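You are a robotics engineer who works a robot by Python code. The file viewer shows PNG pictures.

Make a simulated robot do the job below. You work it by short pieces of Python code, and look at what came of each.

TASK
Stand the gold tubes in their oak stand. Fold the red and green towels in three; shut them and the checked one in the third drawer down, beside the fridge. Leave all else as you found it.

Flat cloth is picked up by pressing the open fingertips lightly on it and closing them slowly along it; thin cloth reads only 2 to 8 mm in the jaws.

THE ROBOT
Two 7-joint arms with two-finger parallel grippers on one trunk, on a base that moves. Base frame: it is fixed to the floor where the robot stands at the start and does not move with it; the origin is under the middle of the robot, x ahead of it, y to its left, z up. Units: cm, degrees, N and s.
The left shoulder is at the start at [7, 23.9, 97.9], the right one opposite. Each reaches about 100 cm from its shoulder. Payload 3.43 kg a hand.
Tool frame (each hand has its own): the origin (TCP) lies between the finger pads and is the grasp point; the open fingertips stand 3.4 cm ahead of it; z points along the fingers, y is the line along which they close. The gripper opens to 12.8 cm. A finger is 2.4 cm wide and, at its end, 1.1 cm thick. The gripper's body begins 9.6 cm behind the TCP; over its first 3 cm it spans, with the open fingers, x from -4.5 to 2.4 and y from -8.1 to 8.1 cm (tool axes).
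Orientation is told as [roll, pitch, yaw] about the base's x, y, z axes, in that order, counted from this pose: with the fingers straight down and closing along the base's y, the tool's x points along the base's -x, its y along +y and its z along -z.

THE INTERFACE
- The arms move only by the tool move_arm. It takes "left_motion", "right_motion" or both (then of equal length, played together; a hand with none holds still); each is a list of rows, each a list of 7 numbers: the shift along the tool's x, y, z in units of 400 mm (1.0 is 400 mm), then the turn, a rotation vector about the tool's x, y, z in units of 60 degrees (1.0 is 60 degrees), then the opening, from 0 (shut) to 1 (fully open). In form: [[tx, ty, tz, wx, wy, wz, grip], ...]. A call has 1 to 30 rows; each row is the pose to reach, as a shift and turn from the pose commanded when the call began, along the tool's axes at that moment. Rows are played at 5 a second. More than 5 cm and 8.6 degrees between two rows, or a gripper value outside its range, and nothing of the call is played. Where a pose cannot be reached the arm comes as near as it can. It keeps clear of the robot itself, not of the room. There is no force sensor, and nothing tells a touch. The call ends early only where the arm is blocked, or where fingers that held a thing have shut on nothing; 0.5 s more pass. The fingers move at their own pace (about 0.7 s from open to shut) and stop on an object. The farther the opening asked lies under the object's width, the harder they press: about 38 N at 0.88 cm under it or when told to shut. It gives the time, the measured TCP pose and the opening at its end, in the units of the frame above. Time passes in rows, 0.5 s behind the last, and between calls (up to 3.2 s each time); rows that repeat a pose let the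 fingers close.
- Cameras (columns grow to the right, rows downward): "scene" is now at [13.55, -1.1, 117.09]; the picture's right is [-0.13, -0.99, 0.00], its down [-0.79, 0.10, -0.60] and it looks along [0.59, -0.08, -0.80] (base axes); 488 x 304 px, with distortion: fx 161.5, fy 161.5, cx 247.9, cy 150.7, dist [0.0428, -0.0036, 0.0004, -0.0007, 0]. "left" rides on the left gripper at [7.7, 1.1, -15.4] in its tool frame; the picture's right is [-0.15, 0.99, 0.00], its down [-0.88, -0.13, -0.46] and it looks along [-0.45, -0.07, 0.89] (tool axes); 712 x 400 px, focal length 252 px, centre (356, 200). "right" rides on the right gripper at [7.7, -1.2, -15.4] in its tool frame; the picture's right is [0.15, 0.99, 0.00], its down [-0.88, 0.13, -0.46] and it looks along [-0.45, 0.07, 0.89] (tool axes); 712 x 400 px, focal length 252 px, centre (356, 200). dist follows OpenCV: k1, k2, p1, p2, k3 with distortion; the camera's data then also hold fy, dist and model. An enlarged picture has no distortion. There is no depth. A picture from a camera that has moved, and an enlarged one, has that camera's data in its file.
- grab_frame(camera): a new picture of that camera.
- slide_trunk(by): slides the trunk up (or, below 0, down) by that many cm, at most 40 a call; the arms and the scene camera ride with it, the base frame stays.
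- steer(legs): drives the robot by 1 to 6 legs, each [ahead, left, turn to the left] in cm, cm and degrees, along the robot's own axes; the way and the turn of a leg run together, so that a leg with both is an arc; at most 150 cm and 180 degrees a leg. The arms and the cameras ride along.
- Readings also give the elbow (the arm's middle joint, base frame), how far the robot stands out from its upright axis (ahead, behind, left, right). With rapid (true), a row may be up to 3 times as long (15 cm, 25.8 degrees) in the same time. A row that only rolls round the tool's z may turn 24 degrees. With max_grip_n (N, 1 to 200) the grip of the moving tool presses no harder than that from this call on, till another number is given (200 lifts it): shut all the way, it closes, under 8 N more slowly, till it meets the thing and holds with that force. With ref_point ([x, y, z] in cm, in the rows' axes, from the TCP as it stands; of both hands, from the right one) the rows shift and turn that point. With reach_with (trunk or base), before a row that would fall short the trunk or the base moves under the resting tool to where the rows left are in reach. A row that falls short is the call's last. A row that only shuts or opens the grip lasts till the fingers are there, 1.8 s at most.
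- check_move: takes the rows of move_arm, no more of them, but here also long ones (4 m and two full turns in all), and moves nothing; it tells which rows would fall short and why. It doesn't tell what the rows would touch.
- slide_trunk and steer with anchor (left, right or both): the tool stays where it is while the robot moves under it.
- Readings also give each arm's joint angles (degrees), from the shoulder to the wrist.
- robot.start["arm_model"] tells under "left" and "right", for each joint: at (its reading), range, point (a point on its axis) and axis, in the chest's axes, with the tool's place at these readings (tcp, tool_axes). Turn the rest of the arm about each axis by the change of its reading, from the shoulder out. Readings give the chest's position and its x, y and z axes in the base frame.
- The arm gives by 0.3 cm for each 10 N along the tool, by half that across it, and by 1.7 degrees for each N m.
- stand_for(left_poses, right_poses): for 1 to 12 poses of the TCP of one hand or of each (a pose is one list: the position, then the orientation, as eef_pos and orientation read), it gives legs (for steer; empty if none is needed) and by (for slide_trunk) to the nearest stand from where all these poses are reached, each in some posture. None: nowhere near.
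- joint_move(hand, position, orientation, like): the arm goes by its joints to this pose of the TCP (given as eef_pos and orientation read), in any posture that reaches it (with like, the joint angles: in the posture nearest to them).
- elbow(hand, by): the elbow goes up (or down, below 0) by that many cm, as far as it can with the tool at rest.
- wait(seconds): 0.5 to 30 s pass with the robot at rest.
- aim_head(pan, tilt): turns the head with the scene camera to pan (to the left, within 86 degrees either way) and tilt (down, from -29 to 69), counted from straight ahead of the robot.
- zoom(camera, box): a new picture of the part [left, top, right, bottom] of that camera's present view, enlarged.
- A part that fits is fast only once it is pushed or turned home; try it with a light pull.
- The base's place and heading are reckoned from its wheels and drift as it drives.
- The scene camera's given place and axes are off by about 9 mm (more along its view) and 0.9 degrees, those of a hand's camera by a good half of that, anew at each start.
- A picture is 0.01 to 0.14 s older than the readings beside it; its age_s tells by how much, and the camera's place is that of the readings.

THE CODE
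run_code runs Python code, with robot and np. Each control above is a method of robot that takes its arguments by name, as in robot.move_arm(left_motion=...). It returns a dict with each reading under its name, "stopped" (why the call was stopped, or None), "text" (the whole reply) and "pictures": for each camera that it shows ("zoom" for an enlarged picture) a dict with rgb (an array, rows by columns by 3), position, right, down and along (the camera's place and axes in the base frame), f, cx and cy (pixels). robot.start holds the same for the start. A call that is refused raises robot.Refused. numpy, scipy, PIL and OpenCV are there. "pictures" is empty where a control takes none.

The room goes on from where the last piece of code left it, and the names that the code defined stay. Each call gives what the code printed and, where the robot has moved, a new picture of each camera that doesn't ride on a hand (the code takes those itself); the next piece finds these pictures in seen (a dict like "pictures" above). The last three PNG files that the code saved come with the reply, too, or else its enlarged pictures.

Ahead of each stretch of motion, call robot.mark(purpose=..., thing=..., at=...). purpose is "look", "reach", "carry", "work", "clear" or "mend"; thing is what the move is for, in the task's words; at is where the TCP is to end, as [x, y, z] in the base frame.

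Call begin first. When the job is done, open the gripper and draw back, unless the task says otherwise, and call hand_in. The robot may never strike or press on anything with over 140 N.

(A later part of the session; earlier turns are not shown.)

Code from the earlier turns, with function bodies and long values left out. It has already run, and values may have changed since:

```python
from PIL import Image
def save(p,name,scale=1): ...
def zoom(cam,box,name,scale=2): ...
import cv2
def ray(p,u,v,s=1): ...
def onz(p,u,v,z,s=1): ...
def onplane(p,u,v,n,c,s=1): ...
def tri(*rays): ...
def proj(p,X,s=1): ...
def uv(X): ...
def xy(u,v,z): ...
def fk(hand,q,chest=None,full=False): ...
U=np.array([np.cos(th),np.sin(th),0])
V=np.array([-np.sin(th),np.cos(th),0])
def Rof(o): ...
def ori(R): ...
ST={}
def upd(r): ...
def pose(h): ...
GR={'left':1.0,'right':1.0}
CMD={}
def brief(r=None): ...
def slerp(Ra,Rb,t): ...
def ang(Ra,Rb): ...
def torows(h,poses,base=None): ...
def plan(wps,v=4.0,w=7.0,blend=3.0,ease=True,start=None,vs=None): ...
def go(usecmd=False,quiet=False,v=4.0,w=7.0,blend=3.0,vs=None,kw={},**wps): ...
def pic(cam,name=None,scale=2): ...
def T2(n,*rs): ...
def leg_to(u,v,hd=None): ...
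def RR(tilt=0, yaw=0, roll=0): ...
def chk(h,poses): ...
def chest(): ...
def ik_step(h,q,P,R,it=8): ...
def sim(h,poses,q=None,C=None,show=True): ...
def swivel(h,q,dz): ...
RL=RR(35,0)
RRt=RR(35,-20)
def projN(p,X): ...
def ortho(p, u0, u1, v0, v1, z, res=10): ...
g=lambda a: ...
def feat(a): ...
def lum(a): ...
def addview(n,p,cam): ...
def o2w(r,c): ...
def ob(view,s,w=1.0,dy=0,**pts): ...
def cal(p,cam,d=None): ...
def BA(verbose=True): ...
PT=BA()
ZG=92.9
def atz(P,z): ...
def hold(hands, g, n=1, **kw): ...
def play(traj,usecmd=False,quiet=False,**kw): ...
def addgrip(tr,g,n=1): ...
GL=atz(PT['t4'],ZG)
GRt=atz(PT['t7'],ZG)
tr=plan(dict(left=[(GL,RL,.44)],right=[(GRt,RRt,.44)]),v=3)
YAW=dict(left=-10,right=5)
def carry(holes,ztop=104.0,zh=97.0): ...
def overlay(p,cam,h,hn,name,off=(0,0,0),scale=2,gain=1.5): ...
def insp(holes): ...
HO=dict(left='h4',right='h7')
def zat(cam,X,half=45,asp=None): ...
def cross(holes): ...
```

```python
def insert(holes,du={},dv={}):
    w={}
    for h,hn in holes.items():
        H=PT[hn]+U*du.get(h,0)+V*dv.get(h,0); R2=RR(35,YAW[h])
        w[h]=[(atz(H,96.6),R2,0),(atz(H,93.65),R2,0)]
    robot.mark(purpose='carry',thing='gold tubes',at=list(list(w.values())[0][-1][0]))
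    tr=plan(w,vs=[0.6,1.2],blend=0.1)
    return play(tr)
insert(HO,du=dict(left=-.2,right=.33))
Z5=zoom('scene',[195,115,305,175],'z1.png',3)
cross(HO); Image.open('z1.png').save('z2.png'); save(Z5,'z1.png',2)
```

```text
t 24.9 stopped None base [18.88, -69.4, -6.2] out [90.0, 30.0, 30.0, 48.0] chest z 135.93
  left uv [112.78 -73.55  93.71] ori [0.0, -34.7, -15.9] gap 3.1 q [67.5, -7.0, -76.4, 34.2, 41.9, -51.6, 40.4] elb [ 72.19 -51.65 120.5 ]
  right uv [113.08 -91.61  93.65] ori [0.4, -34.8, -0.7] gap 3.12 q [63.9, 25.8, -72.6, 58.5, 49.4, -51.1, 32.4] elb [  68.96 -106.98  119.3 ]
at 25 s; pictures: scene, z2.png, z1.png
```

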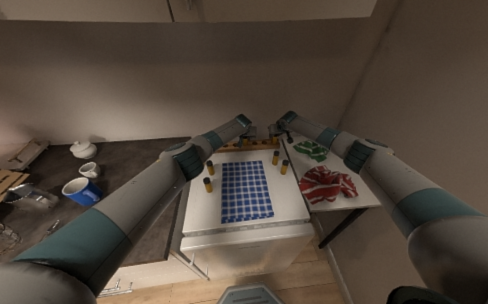

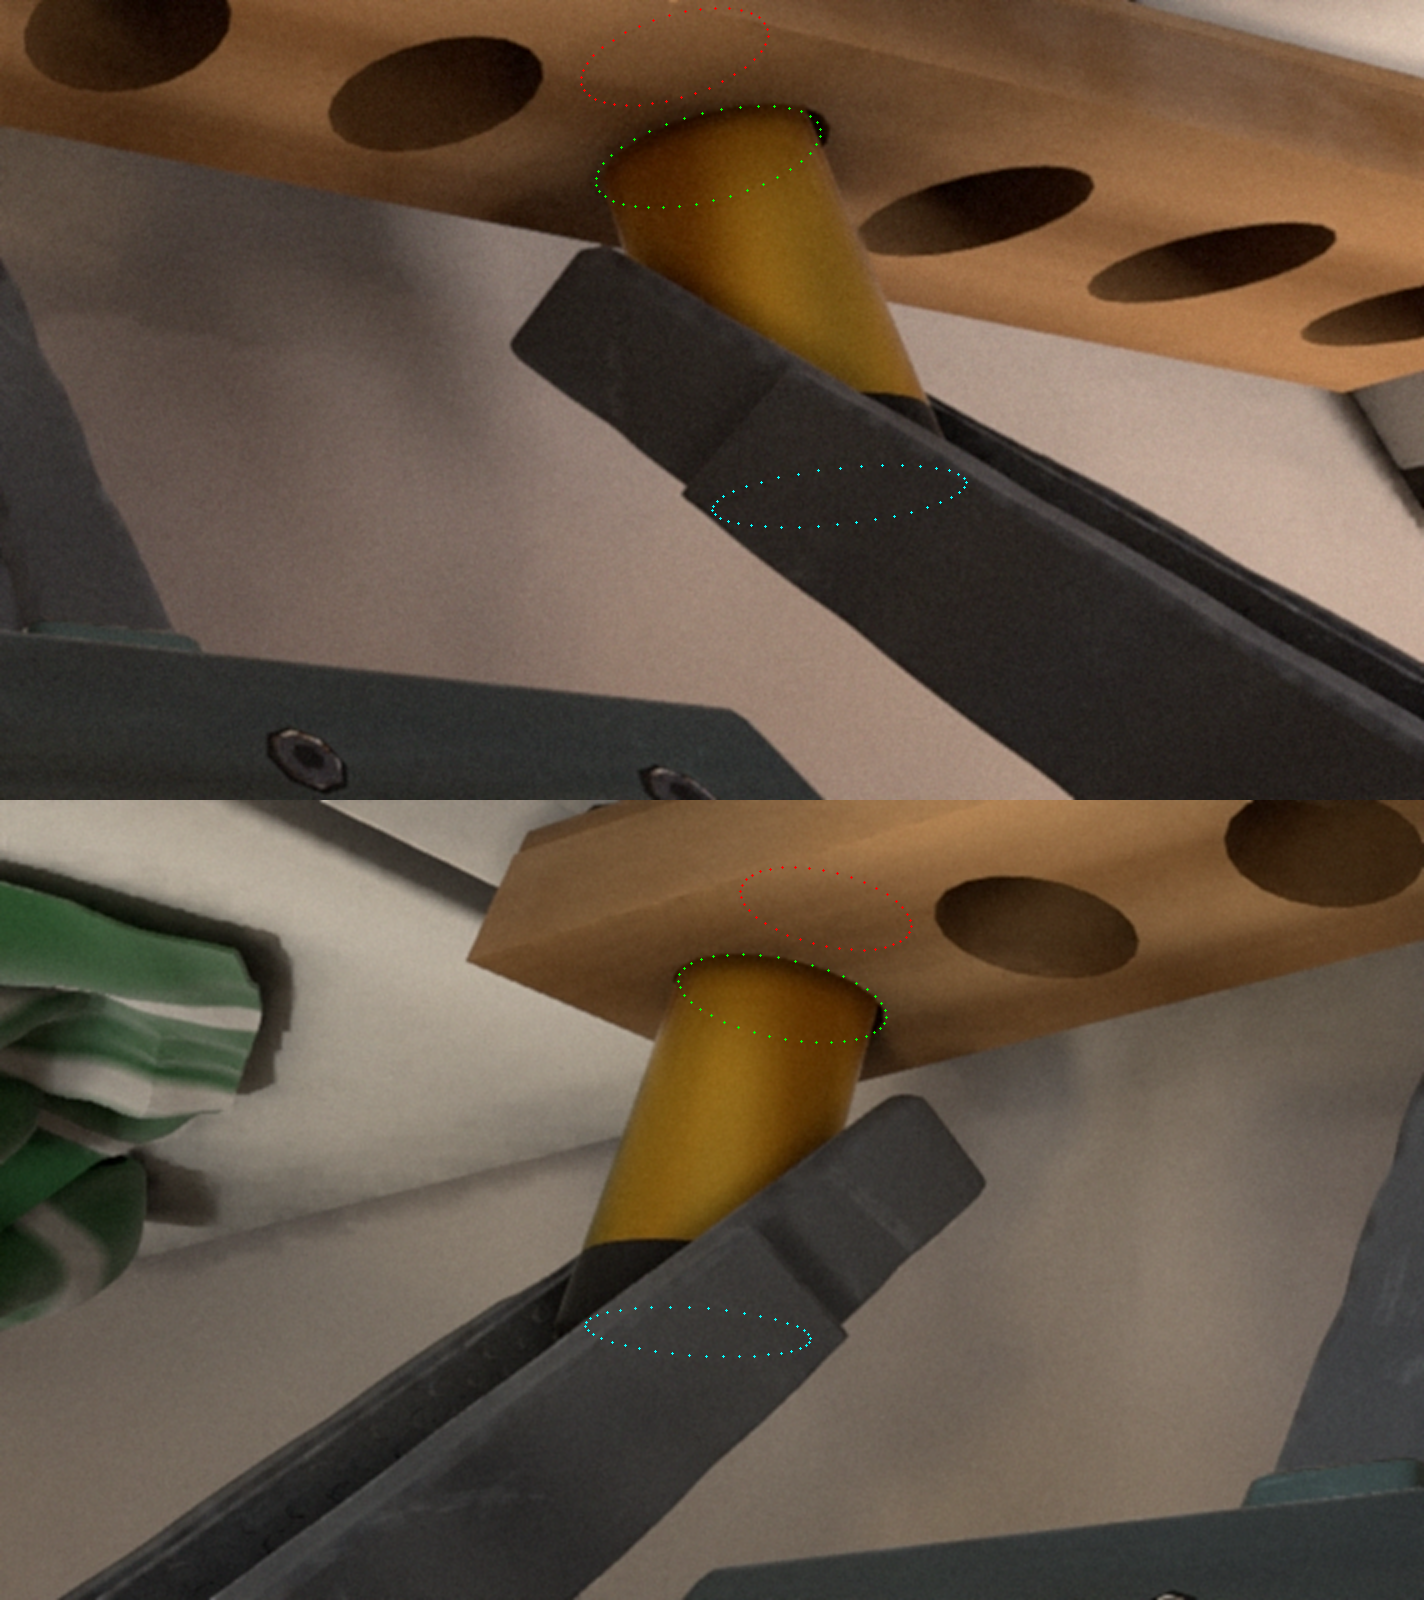

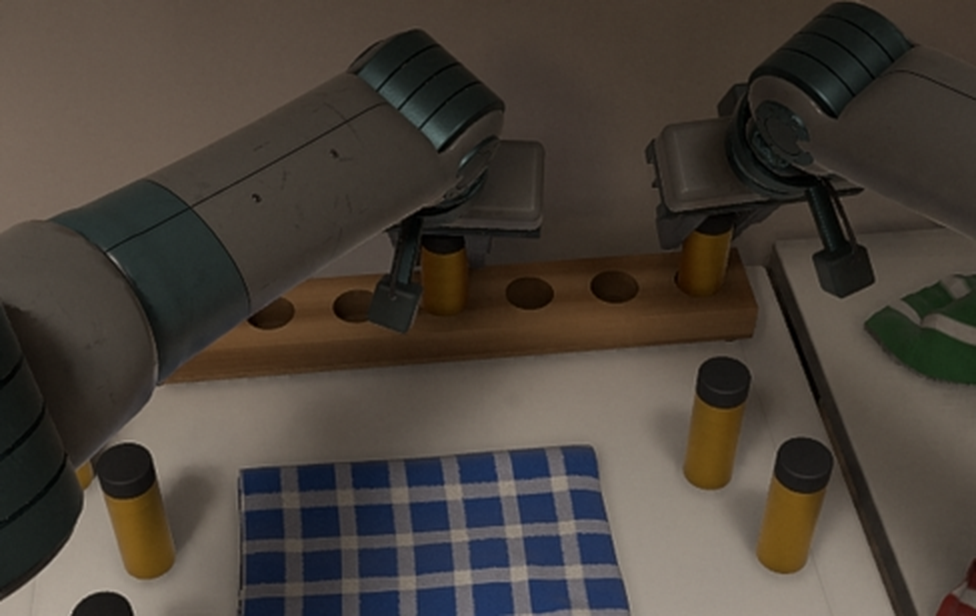

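```python
GRN1=pic('right');GRN2=pic('left')
for k in range(1,8): PT[f'h{k}']=PT[f'h{k}']-U*0.07
PT['t3']=PT['t3']-U*0.1; PT['t6']=PT['t6']+U*0.05
def release(hs):
    robot.mark(purpose='clear',thing='gold tubes',at=list(pose(hs[0])[0]+[-3,0,6]))
    hold(hs,0.32,quiet=True)
def fetch(ts,yaws,extra=None):
    w={}
    for h,tn in ts.items():
        P,R=pose(h); R2=RR(35,yaws[h]); G=atz(PT[tn],ZG)
        w[h]=[(P-R[:,2]*3.5+[0,0,4.5],R,.33),(G-R2[:,2]*3+[0,0,5],R2,.44),(G,R2,.44)]
    if extra: w.update(extra)
    robot.mark(purpose='reach',thing='gold tubes',at=list(list(w.values())[0][-1][0]))
    tr=plan(w,vs=[3,4.3,2.8],blend=2)
    for h in tr: sim(h,tr[h])
    return play(addgrip(tr,{h:(0.0 if h in ts else tr[h][-1][2]) for h in tr}),max_grip_n=20)
release(['left','right'])
fetch(dict(left='t3',right='t6'),dict(left=-5,right=-12))
if min(ST['left_finger_gap'],ST['right_finger_gap'])>2.9:
    HO=dict(left='h3',right='h6'); carry(HO); insp(HO); Image.open('z1.png').save('z2.png'); cross(HO)
```

```text
left q [ 51.78  38.1  -81.75 118.12  22.39 -80.19  76.27] elbow end [ 61.79 -19.46 114.22] v range -51.0 -18.7 zmin 114.2 maxerr 0.0 q6 -88.0 -54.0 q4 37.0 126.0
right q [ 51.72  42.5  -75.29 108.25  25.64 -78.76  78.97] elbow end [  59.92 -117.84  115.62] v range -118.9 -107.5 zmin 115.6 maxerr 0.0 q6 -86.0 -53.0 q4 60.0 116.0
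t 31.4 stopped None base [18.88, -69.4, -6.2] out [69.0, 30.0, 55.0, 58.0] chest z 135.9
  left uv [ 84.73 -53.01  92.89] ori [-0.1, -34.9, -11.0] gap 3.1 q [52.7, 38.2, -82.8, 118.5, 22.6, -80.1, 77.0] elb [ 61.71 -19.26 114.6 ]
  right uv [ 91.03 -92.06  92.86] ori [0.3, -34.9, -18.3] gap 3.1 q [51.9, 42.6, -75.5, 108.6, 25.8, -78.8, 79.6] elb [  59.62 -117.8   115.8 ]
t 35.2 stopped None base [18.88, -69.4, -6.2] out [90.0, 30.0, 32.0, 46.0] chest z 135.98
  left uv [112.89 -67.45  97.03] ori [0.1, -35.4, -15.6] gap 3.1 q [68.7, 4.2, -77.4, 50.9, 42.5, -57.1, 44.3] elb [ 73.24 -43.3  121.1 ]
  right uv [112.83 -85.61  96.96] ori [-0.3, -35.2, -0.8] gap 3.1 q [65.7, 22.5, -72.7, 63.1, 44.5, -57.5, 39.8] elb [  70.23 -104.64  120.1 ]
at 35 s; pictures: scene, z2.png, z1.png
```

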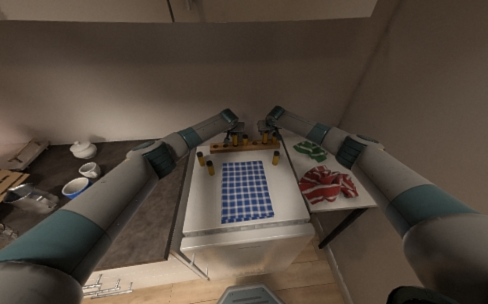

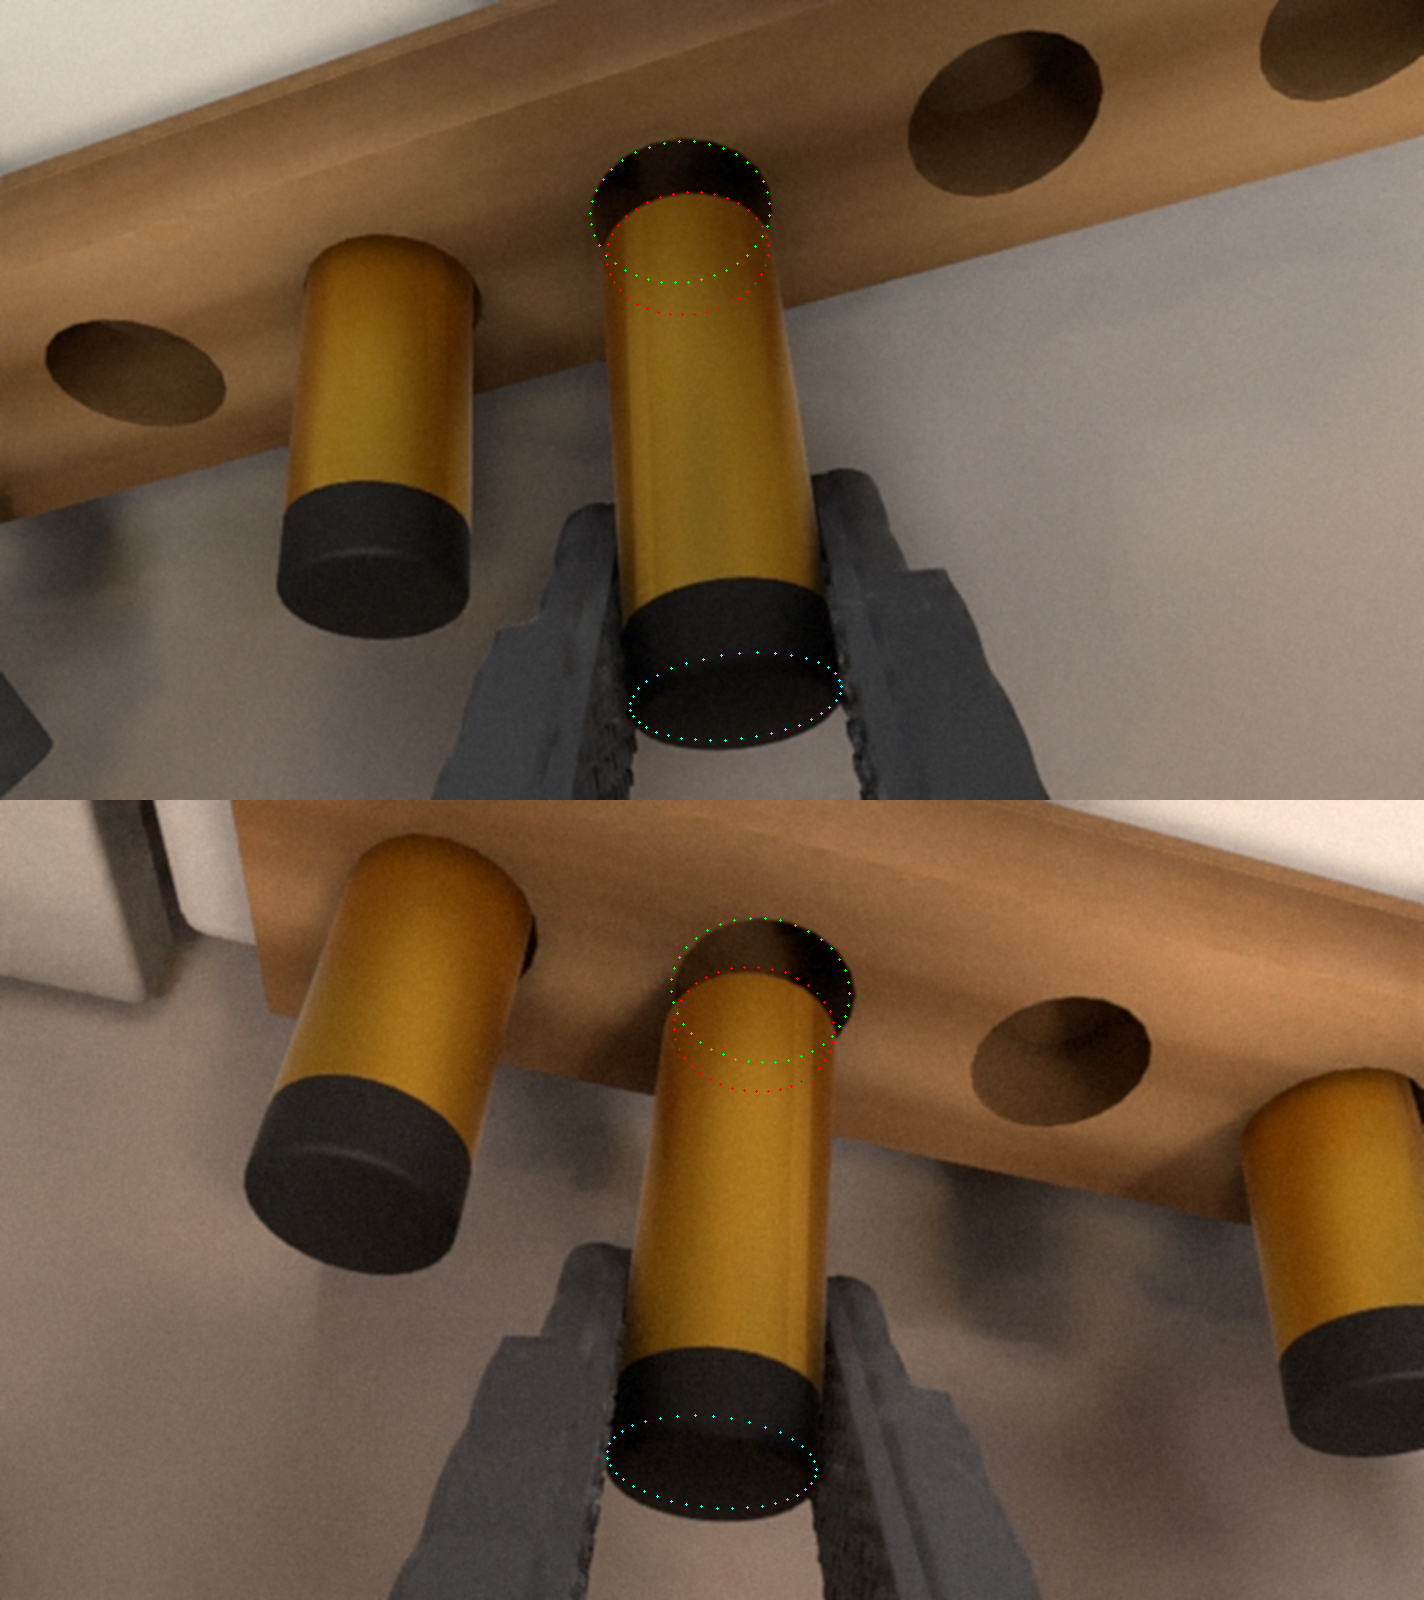

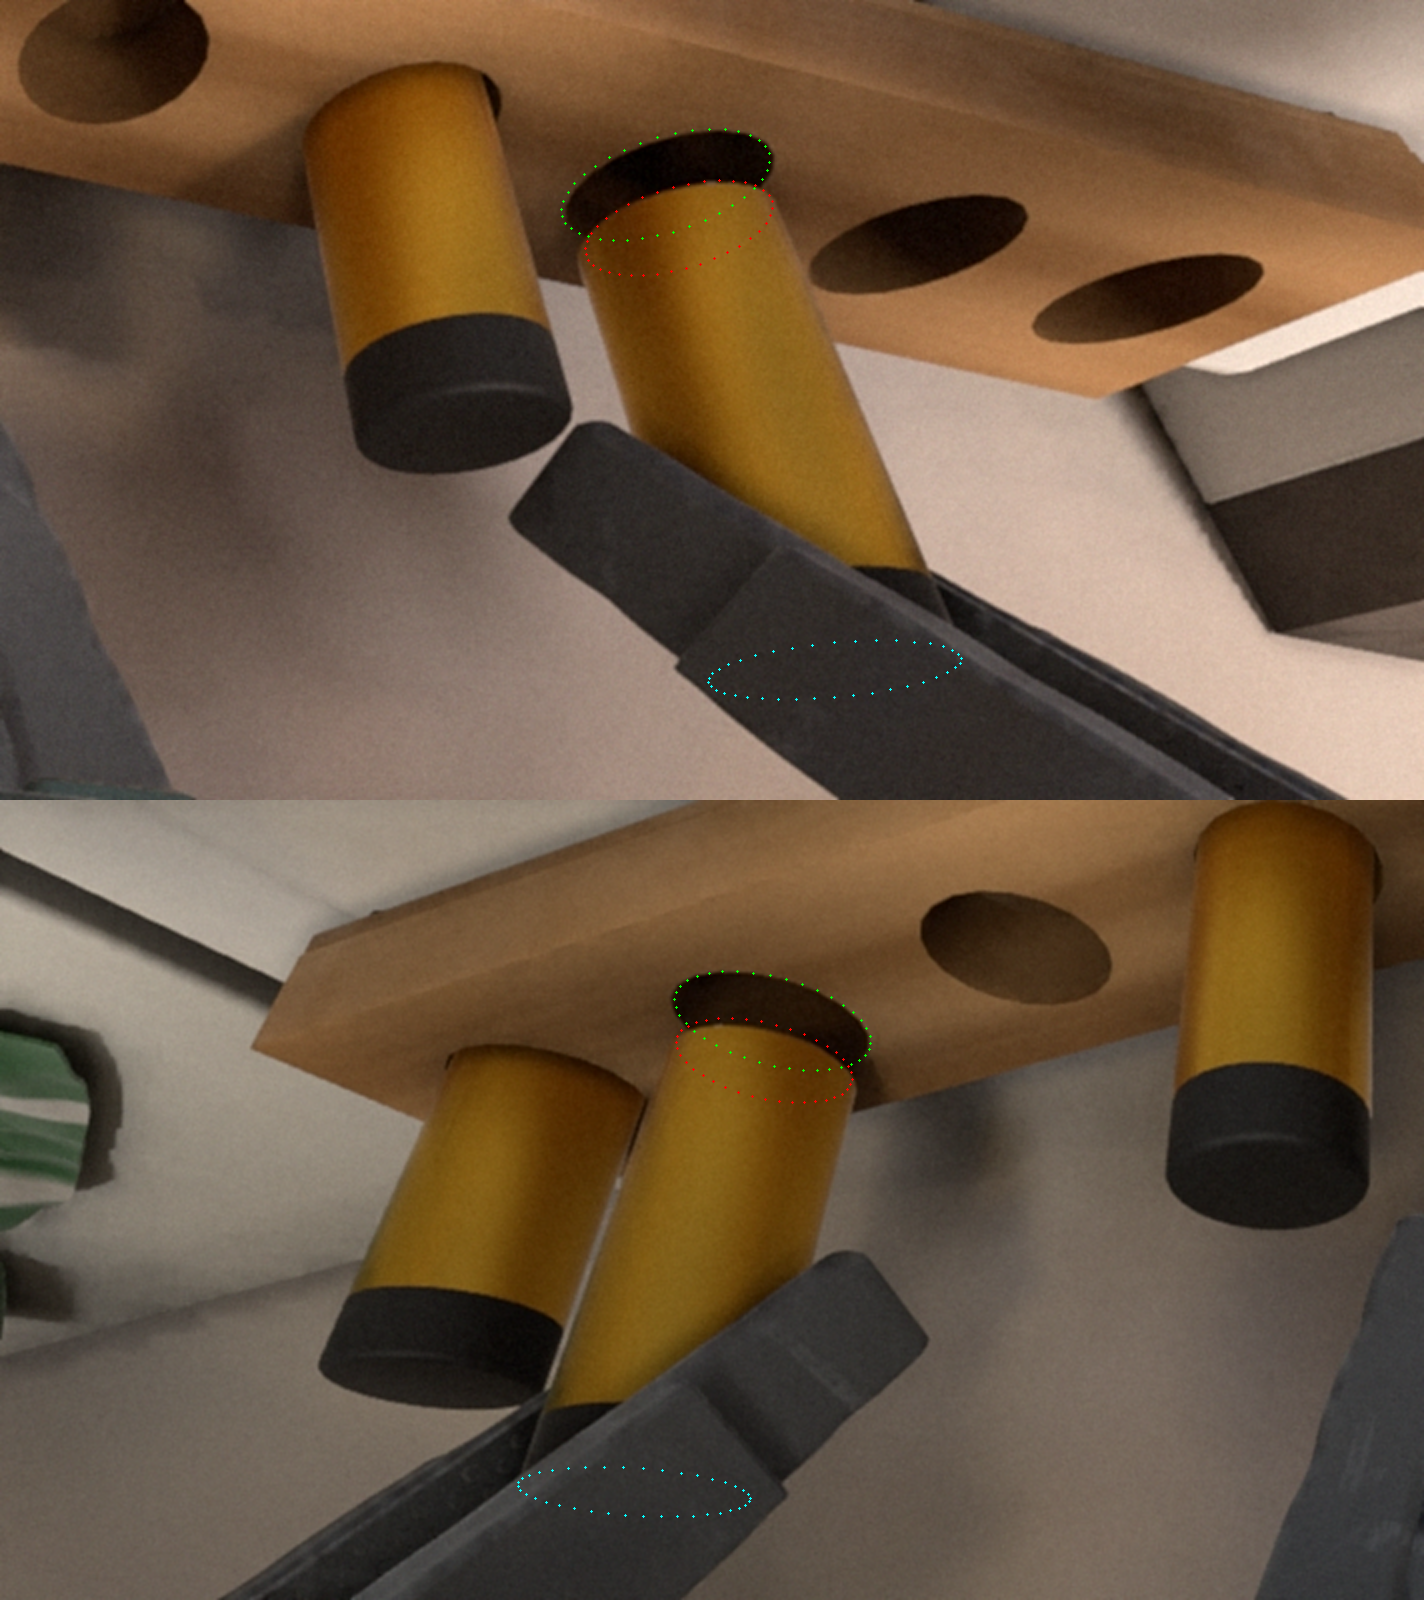

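```python
insert(HO,du=dict(left=-.05,right=0.05),dv=dict(left=-.05,right=.12))
ok=all(abs(pose(h)[0][2]-93.65)<.25 for h in HO)
Z5=zoom('scene',[195,115,305,175],'z3.png',2)
if ok:
    release(['left','right'])
    fetch(dict(left='t2',right='t5'),dict(left=-5,right=-5))
    if min(ST['left_finger_gap'],ST['right_finger_gap'])>2.9:
        HO=dict(left='h2',right='h5'); YAW['right']=2; carry(HO); insp(HO); Image.open('z1.png').save('z2.png'); cross(HO)
```

```text
t 37.1 stopped None base [18.88, -69.4, -6.2] out [90.0, 30.0, 31.0, 45.0] chest z 135.86
  left uv [112.79 -67.5   93.69] ori [0.1, -34.9, -16.1] gap 3.1 q [66.7, 2.6, -77.4, 46.3, 42.4, -53.7, 42.2] elb [ 72.67 -44.57 119.6 ]
  right uv [112.75 -85.46  93.71] ori [0.4, -34.8, -1.3] gap 3.1 q [64.4, 21.3, -74.2, 59.5, 45.2, -53.8, 39.5] elb [  70.14 -103.74  119.  ]
left q [ 56.87  32.53 -79.52  99.95  29.36 -71.11  67.29] elbow end [ 65.45 -22.98 115.67] v range -44.0 -21.7 zmin 115.7 maxerr 0.0 q6 -79.0 -55.0 q4 48.0 107.0
right q [ 56.02  36.59 -75.6   95.48  30.33 -70.35  68.05] elbow end [  63.5  -114.17  116.21] v range -115.6 -104.3 zmin 116.2 maxerr 0.0 q6 -78.0 -55.0 q4 61.0 103.0
t 42.6 stopped None base [18.88, -69.4, -6.2] out [75.0, 30.0, 52.0, 55.0] chest z 136.0
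  left uv [ 95.23 -53.58  92.86] ori [-0.2, -34.9, -10.8] gap 3.1 q [57.4, 32.7, -80.3, 100.2, 29.5, -70.8, 68.0] elb [ 65.29 -22.81 116.1 ]
  right uv [ 98.06 -89.26  92.9 ] ori [-0.3, -35.0, -10.6] gap 3.1 q [56.0, 36.8, -75.6, 95.8, 30.1, -70.5, 68.0] elb [  63.08 -114.22  116.4 ]
t 45.8 stopped None base [18.88, -69.4, -6.2] out [90.0, 30.0, 38.0, 41.0] chest z 135.9
  left uv [112.95 -61.56  97.04] ori [-0.2, -35.0, -15.9] gap 3.1 q [68.2, 11.3, -76.7, 56.8, 44.9, -57.0, 41.6] elb [ 72.89 -38.01 120.8 ]
  right uv [112.82 -79.49  96.96] ori [-0.3, -35.3, -3.9] gap 3.1 q [66.6, 16.1, -74.3, 60.7, 40.5, -60.5, 47.7] elb [ 71.66 -99.96 120.1 ]
at 46 s; pictures: scene, z3.png, z2.png, z1.png
```

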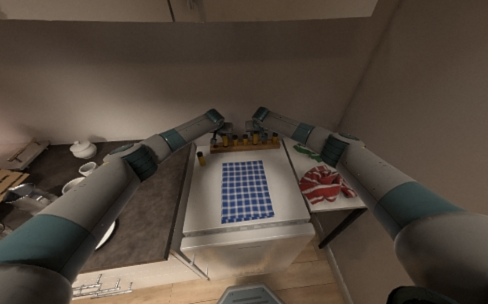

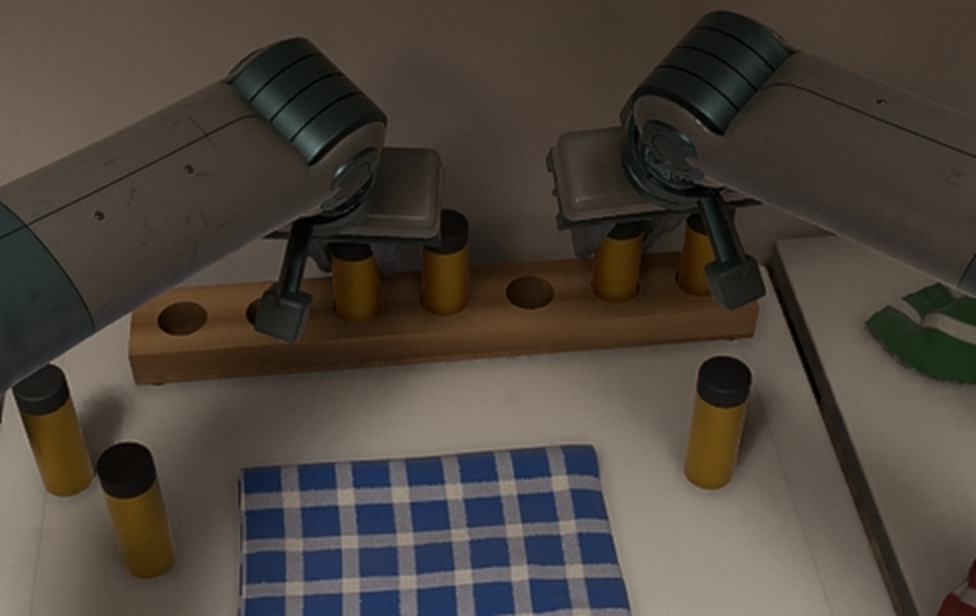

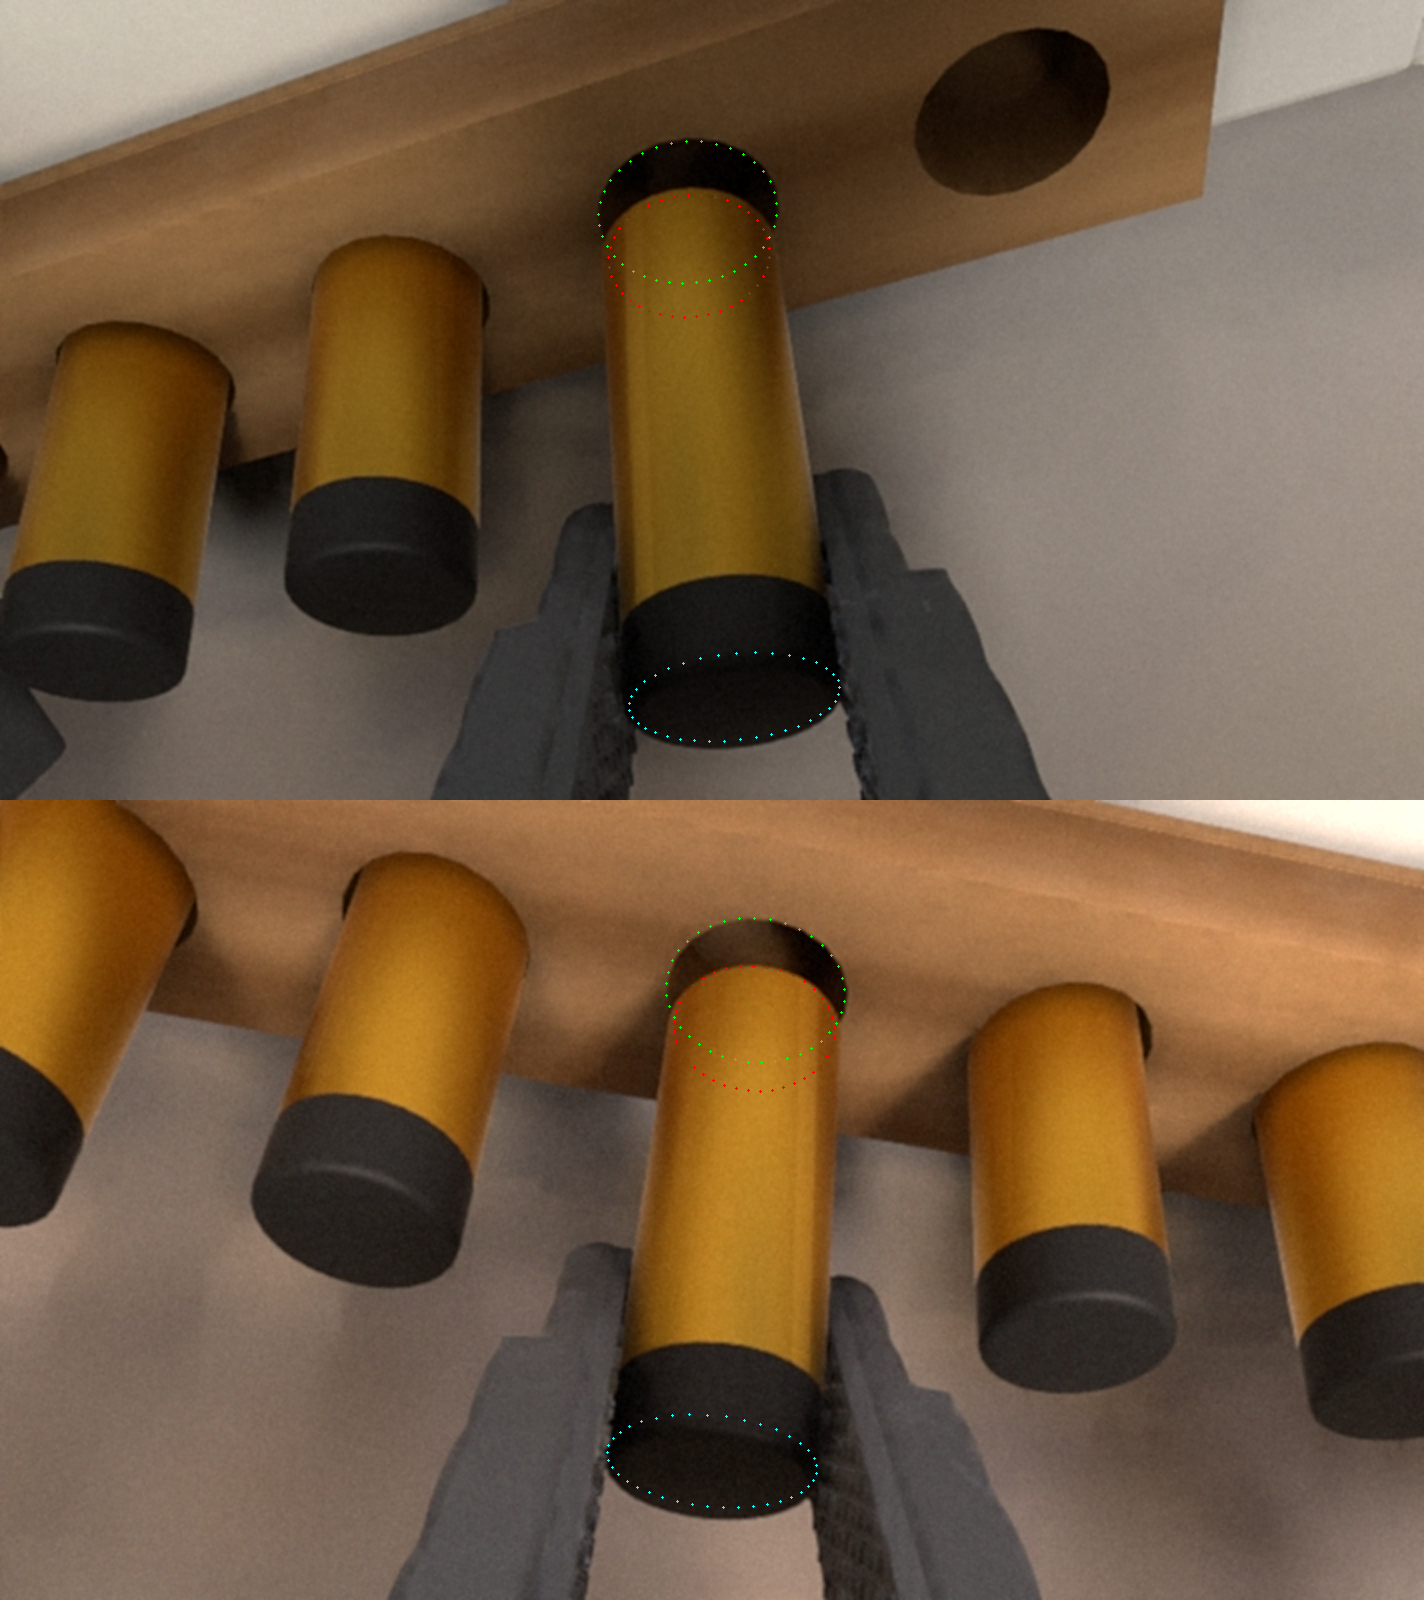

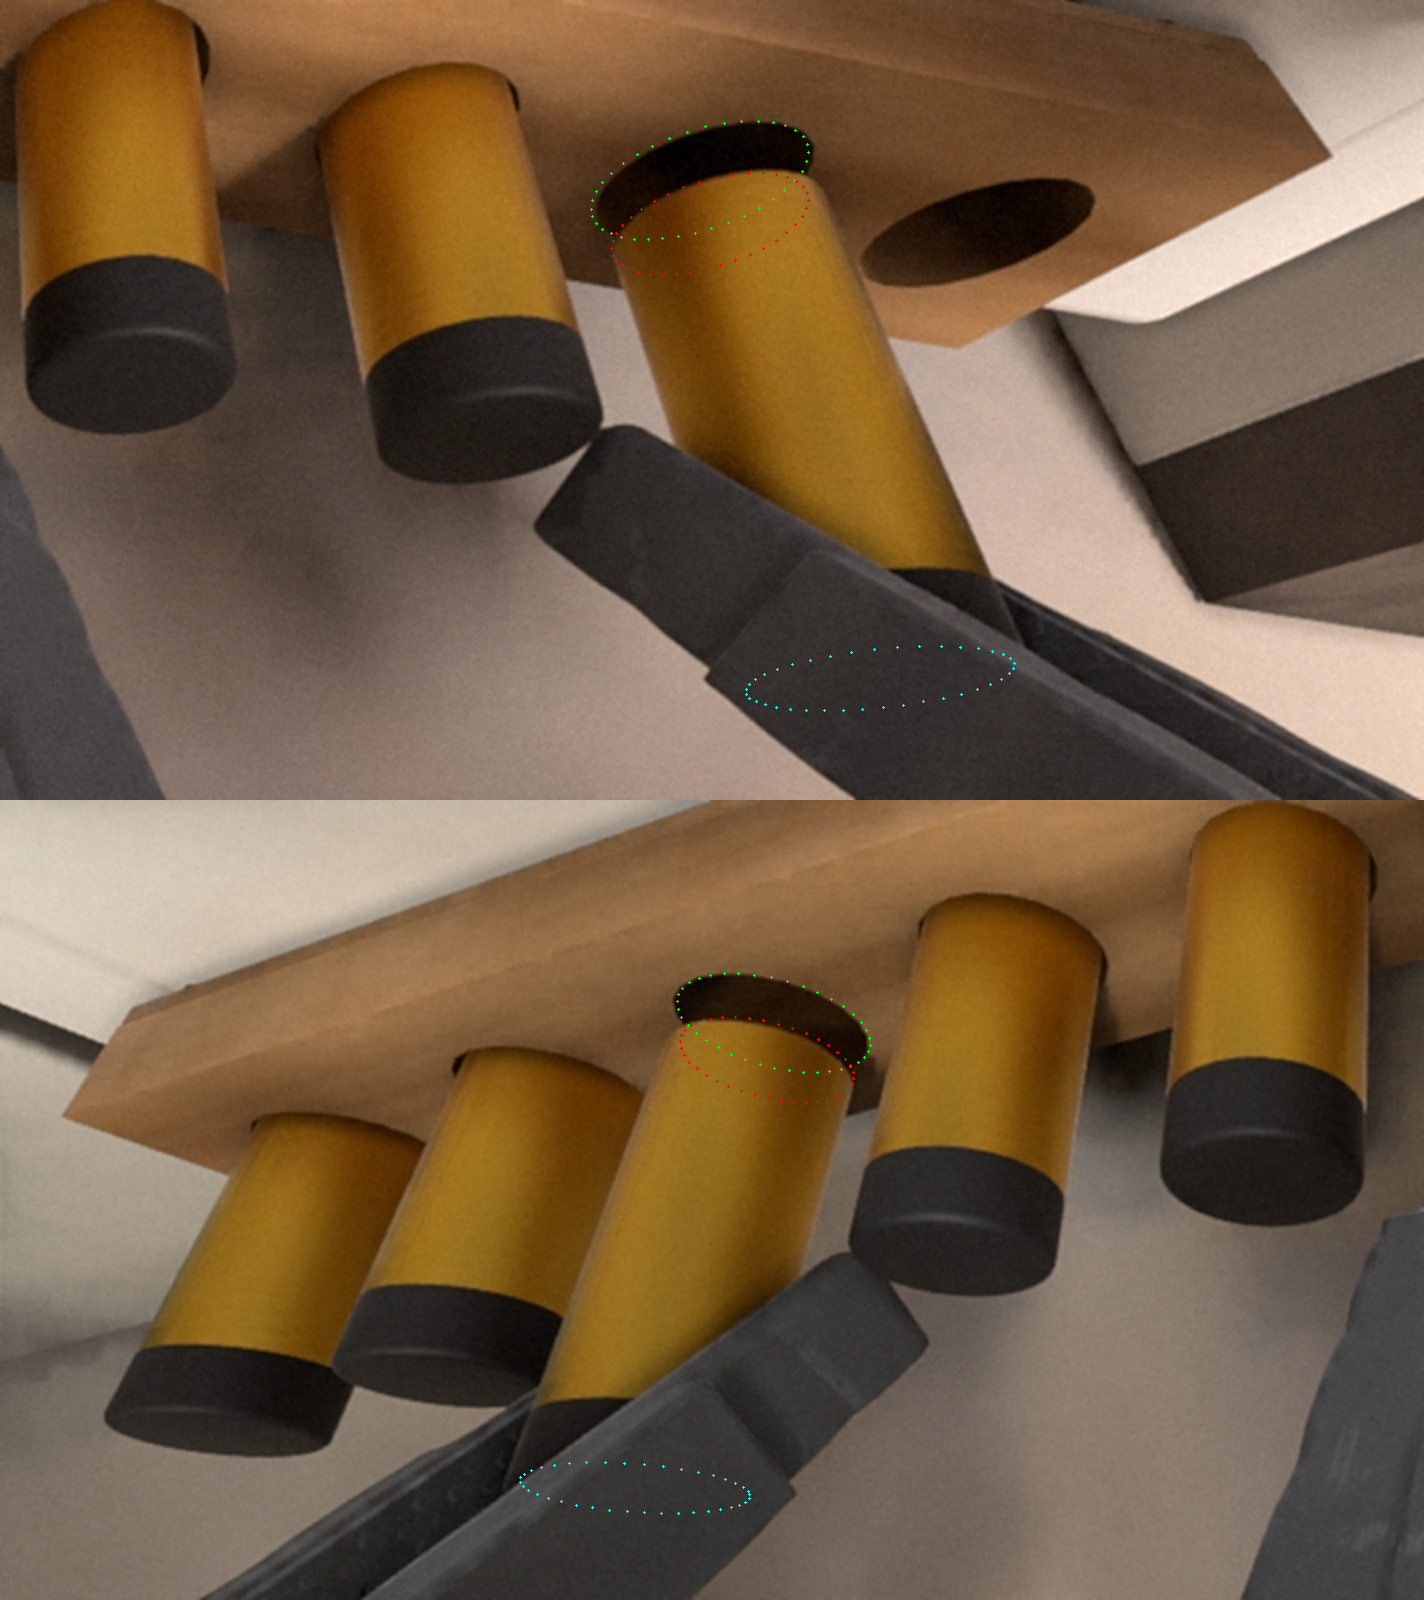

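```python
insert(HO,du=dict(left=.1,right=0.03),dv=dict(left=0,right=0))
ok=all(abs(pose(h)[0][2]-93.65)<.25 for h in HO)
if ok:
    release(['left','right'])
    P,R=pose('right')
    fetch(dict(left='t1'),dict(left=-3),extra=dict(right=[(P-R[:,2]*3.5+[0,0,4.5],R,.33),(xy(100,-90,103),RR(32,-12),.4),(xy(96,-95,104),RR(28,-22),.44)]))
    if ST['left_finger_gap']>2.9:
        HO=dict(left='h1'); YAW['left']=-5; carry(HO,ztop=100.5); insp(HO); Image.open('z1.png').save('z2.png'); cross(HO)
        GRN3=pic('right','r.png')
```

```text
t 47.2 stopped None base [18.88, -69.4, -6.2] out [90.0, 30.0, 36.0, 40.0] chest z 135.9
  left uv [112.97 -61.46  93.66] ori [-0.2, -35.0, -15.9] gap 3.1 q [65.9, 9.9, -76.7, 52.7, 43.6, -53.5, 40.5] elb [ 72.3  -39.08 119.1 ]
  right uv [112.83 -79.61  93.64] ori [0.5, -34.7, -4.0] gap 3.1 q [64.5, 14.9, -74.0, 56.7, 40.4, -56.8, 45.9] elb [ 71.16 -99.11 118.6 ]
left q [ 58.86  32.87 -76.71  86.92  35.03 -63.12  58.14] elbow end [ 66.1  -22.68 117.02] v range -38.6 -20.9 zmin 117.0 maxerr 0.0 q6 -71.0 -55.0 q4 54.0 95.0
right q [ 63.42  40.75 -68.18 101.85  43.83 -90.84  75.72] elbow end [  64.29 -116.8   121.56] v range -116.8 -99.6 zmin 118.9 maxerr 0.0 q6 -91.0 -58.0 q4 58.0 102.0
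t 51.9 stopped None base [18.88, -69.4, -6.2] out [79.0, 30.0, 53.0, 58.0] chest z 135.89
  left uv [102.08 -48.11  92.89] ori [0.2, -35.0, -9.0] gap 3.1 q [59.5, 33.2, -77.7, 87.8, 34.9, -63.4, 59.3] elb [ 65.86 -22.45 117.4 ]
  right uv [ 95.92 -95.01 104.06] ori [-0.1, -28.2, -27.6] gap 5.59 q [64.1, 41.2, -69.1, 102.7, 44.0, -90.7, 76.4] elb [  63.97 -117.04  122.  ]
t 54.2 stopped None base [18.88, -69.4, -6.2] out [90.0, 30.0, 41.0, 58.0] chest z 135.91
  left uv [113.   -55.47  96.99] ori [0.1, -35.2, -10.6] gap 3.1 q [67.8, 16.8, -77.0, 60.5, 43.6, -58.1, 46.1] elb [ 72.17 -33.96 120.8 ]
  right uv [ 95.92 -95.07 104.04] ori [-0.1, -28.2, -27.7] gap 5.59 q [64.1, 41.3, -69.1, 102.8, 44.0, -90.7, 76.4] elb [  63.87 -117.05  122.  ]
at 54 s; pictures: scene, z2.png, z1.png, r.png
```

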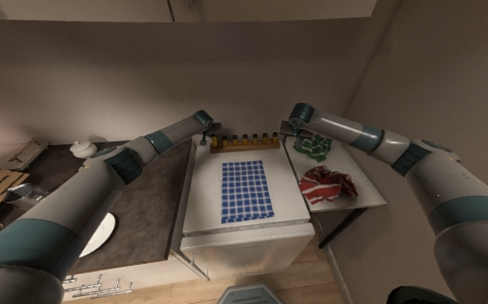

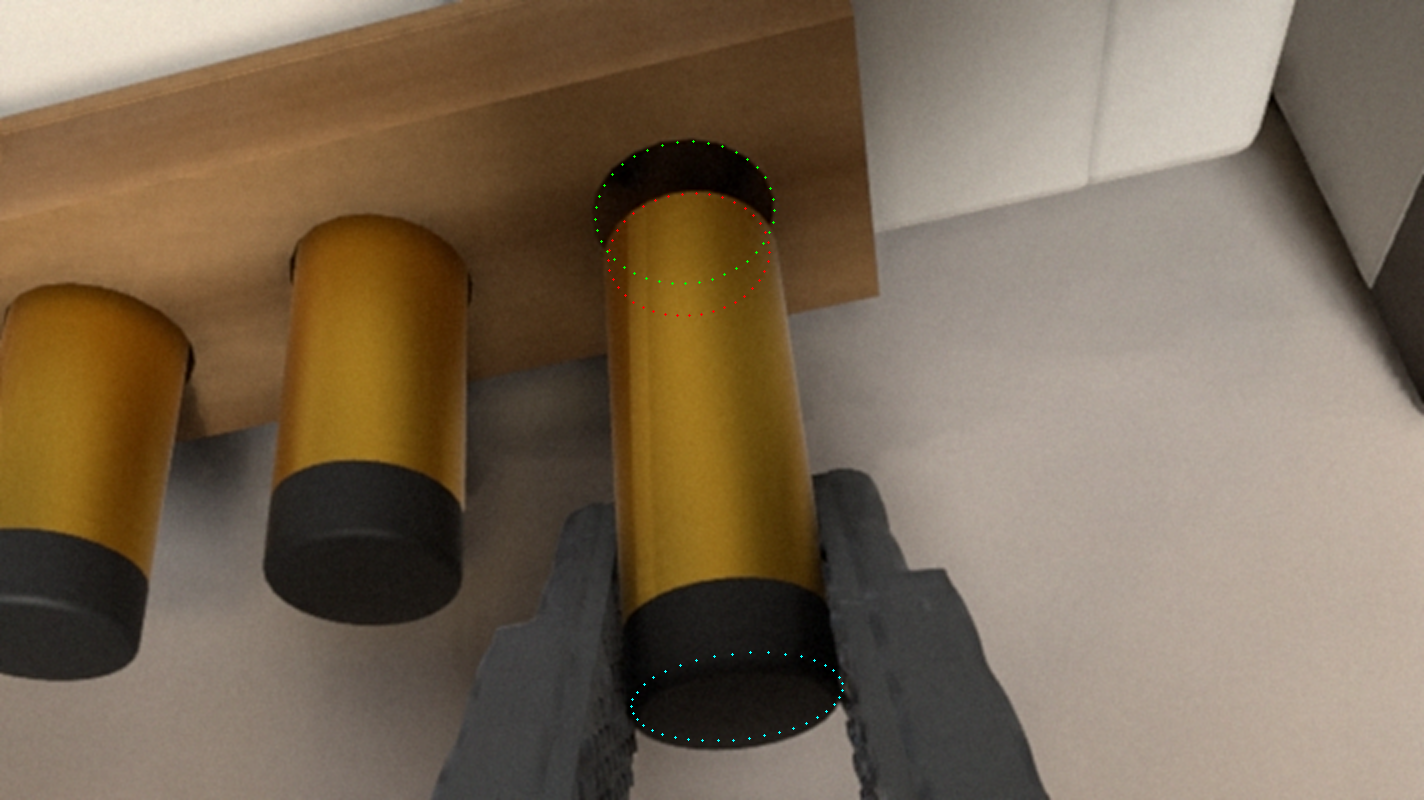

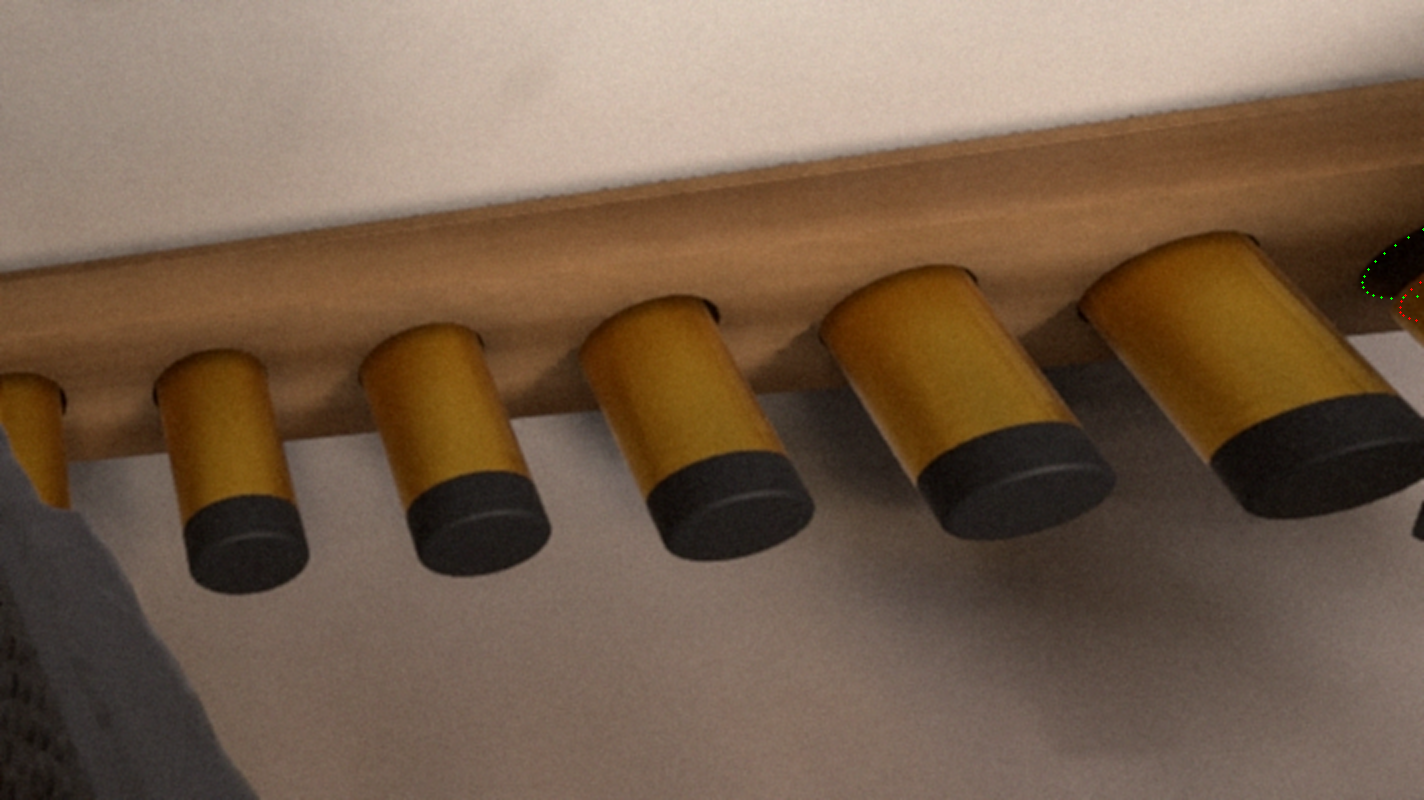

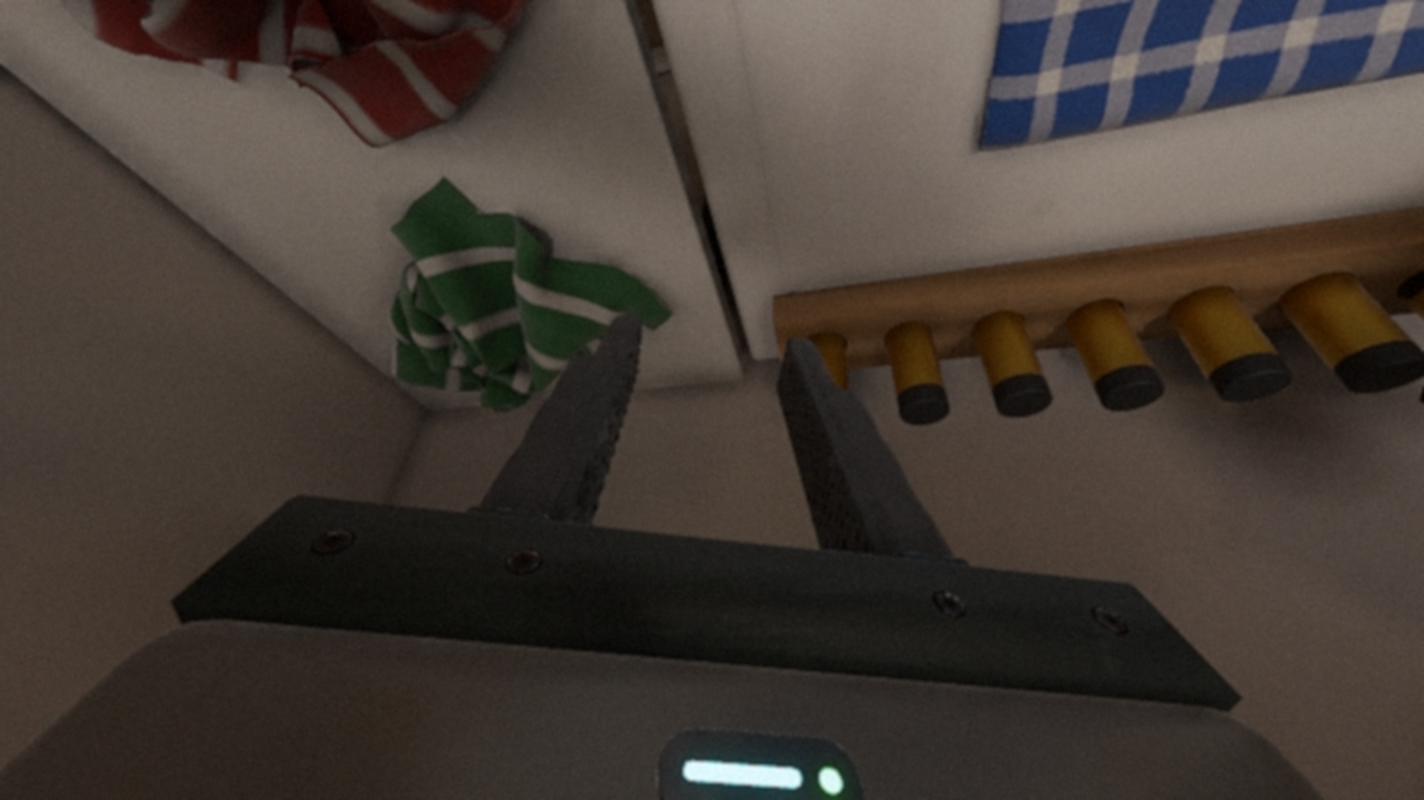

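```python
insert(HO,du=dict(left=0),dv=dict(left=-.08))
if abs(pose('left')[0][2]-93.65)<.25: release(['left'])
def zoomg(cam,box,name,scale=2,gain=1.6,flip=False):
    p=robot.zoom(camera=cam,box=box)['pictures']['zoom']
    im=Image.fromarray((255*np.clip(p['rgb']/255*gain,0,1)**0.85).astype(np.uint8)); im=im.resize((int(im.width*scale),int(im.height*scale)),Image.LANCZOS); im.save(name)
    return cal(p,cam)
GA=zoomg('right',[170,80,350,210],'z1.png',2,2.2)
GB=zoomg('scene',[275,125,357,176],'z2.png',3,2.0)
RB=zoomg('scene',[288,160,370,211],'z3.png',3,1.8)
```

```text
t 56.0 stopped None base [18.88, -69.4, -6.2] out [90.0, 30.0, 40.0, 58.0] chest z 135.91
  left uv [112.95 -55.5   93.71] ori [0.1, -35.2, -11.1] gap 3.1 q [65.6, 15.5, -77.0, 56.9, 42.5, -54.8, 44.9] elb [ 71.77 -34.91 119.2 ]
  right uv [ 95.93 -95.06 104.04] ori [-0.1, -28.2, -27.6] gap 5.59 q [64.1, 41.2, -69.1, 102.8, 44.0, -90.7, 76.4] elb [  63.87 -117.05  122.  ]
at 57 s; pictures: scene, z1.png, z2.png, z3.png
```

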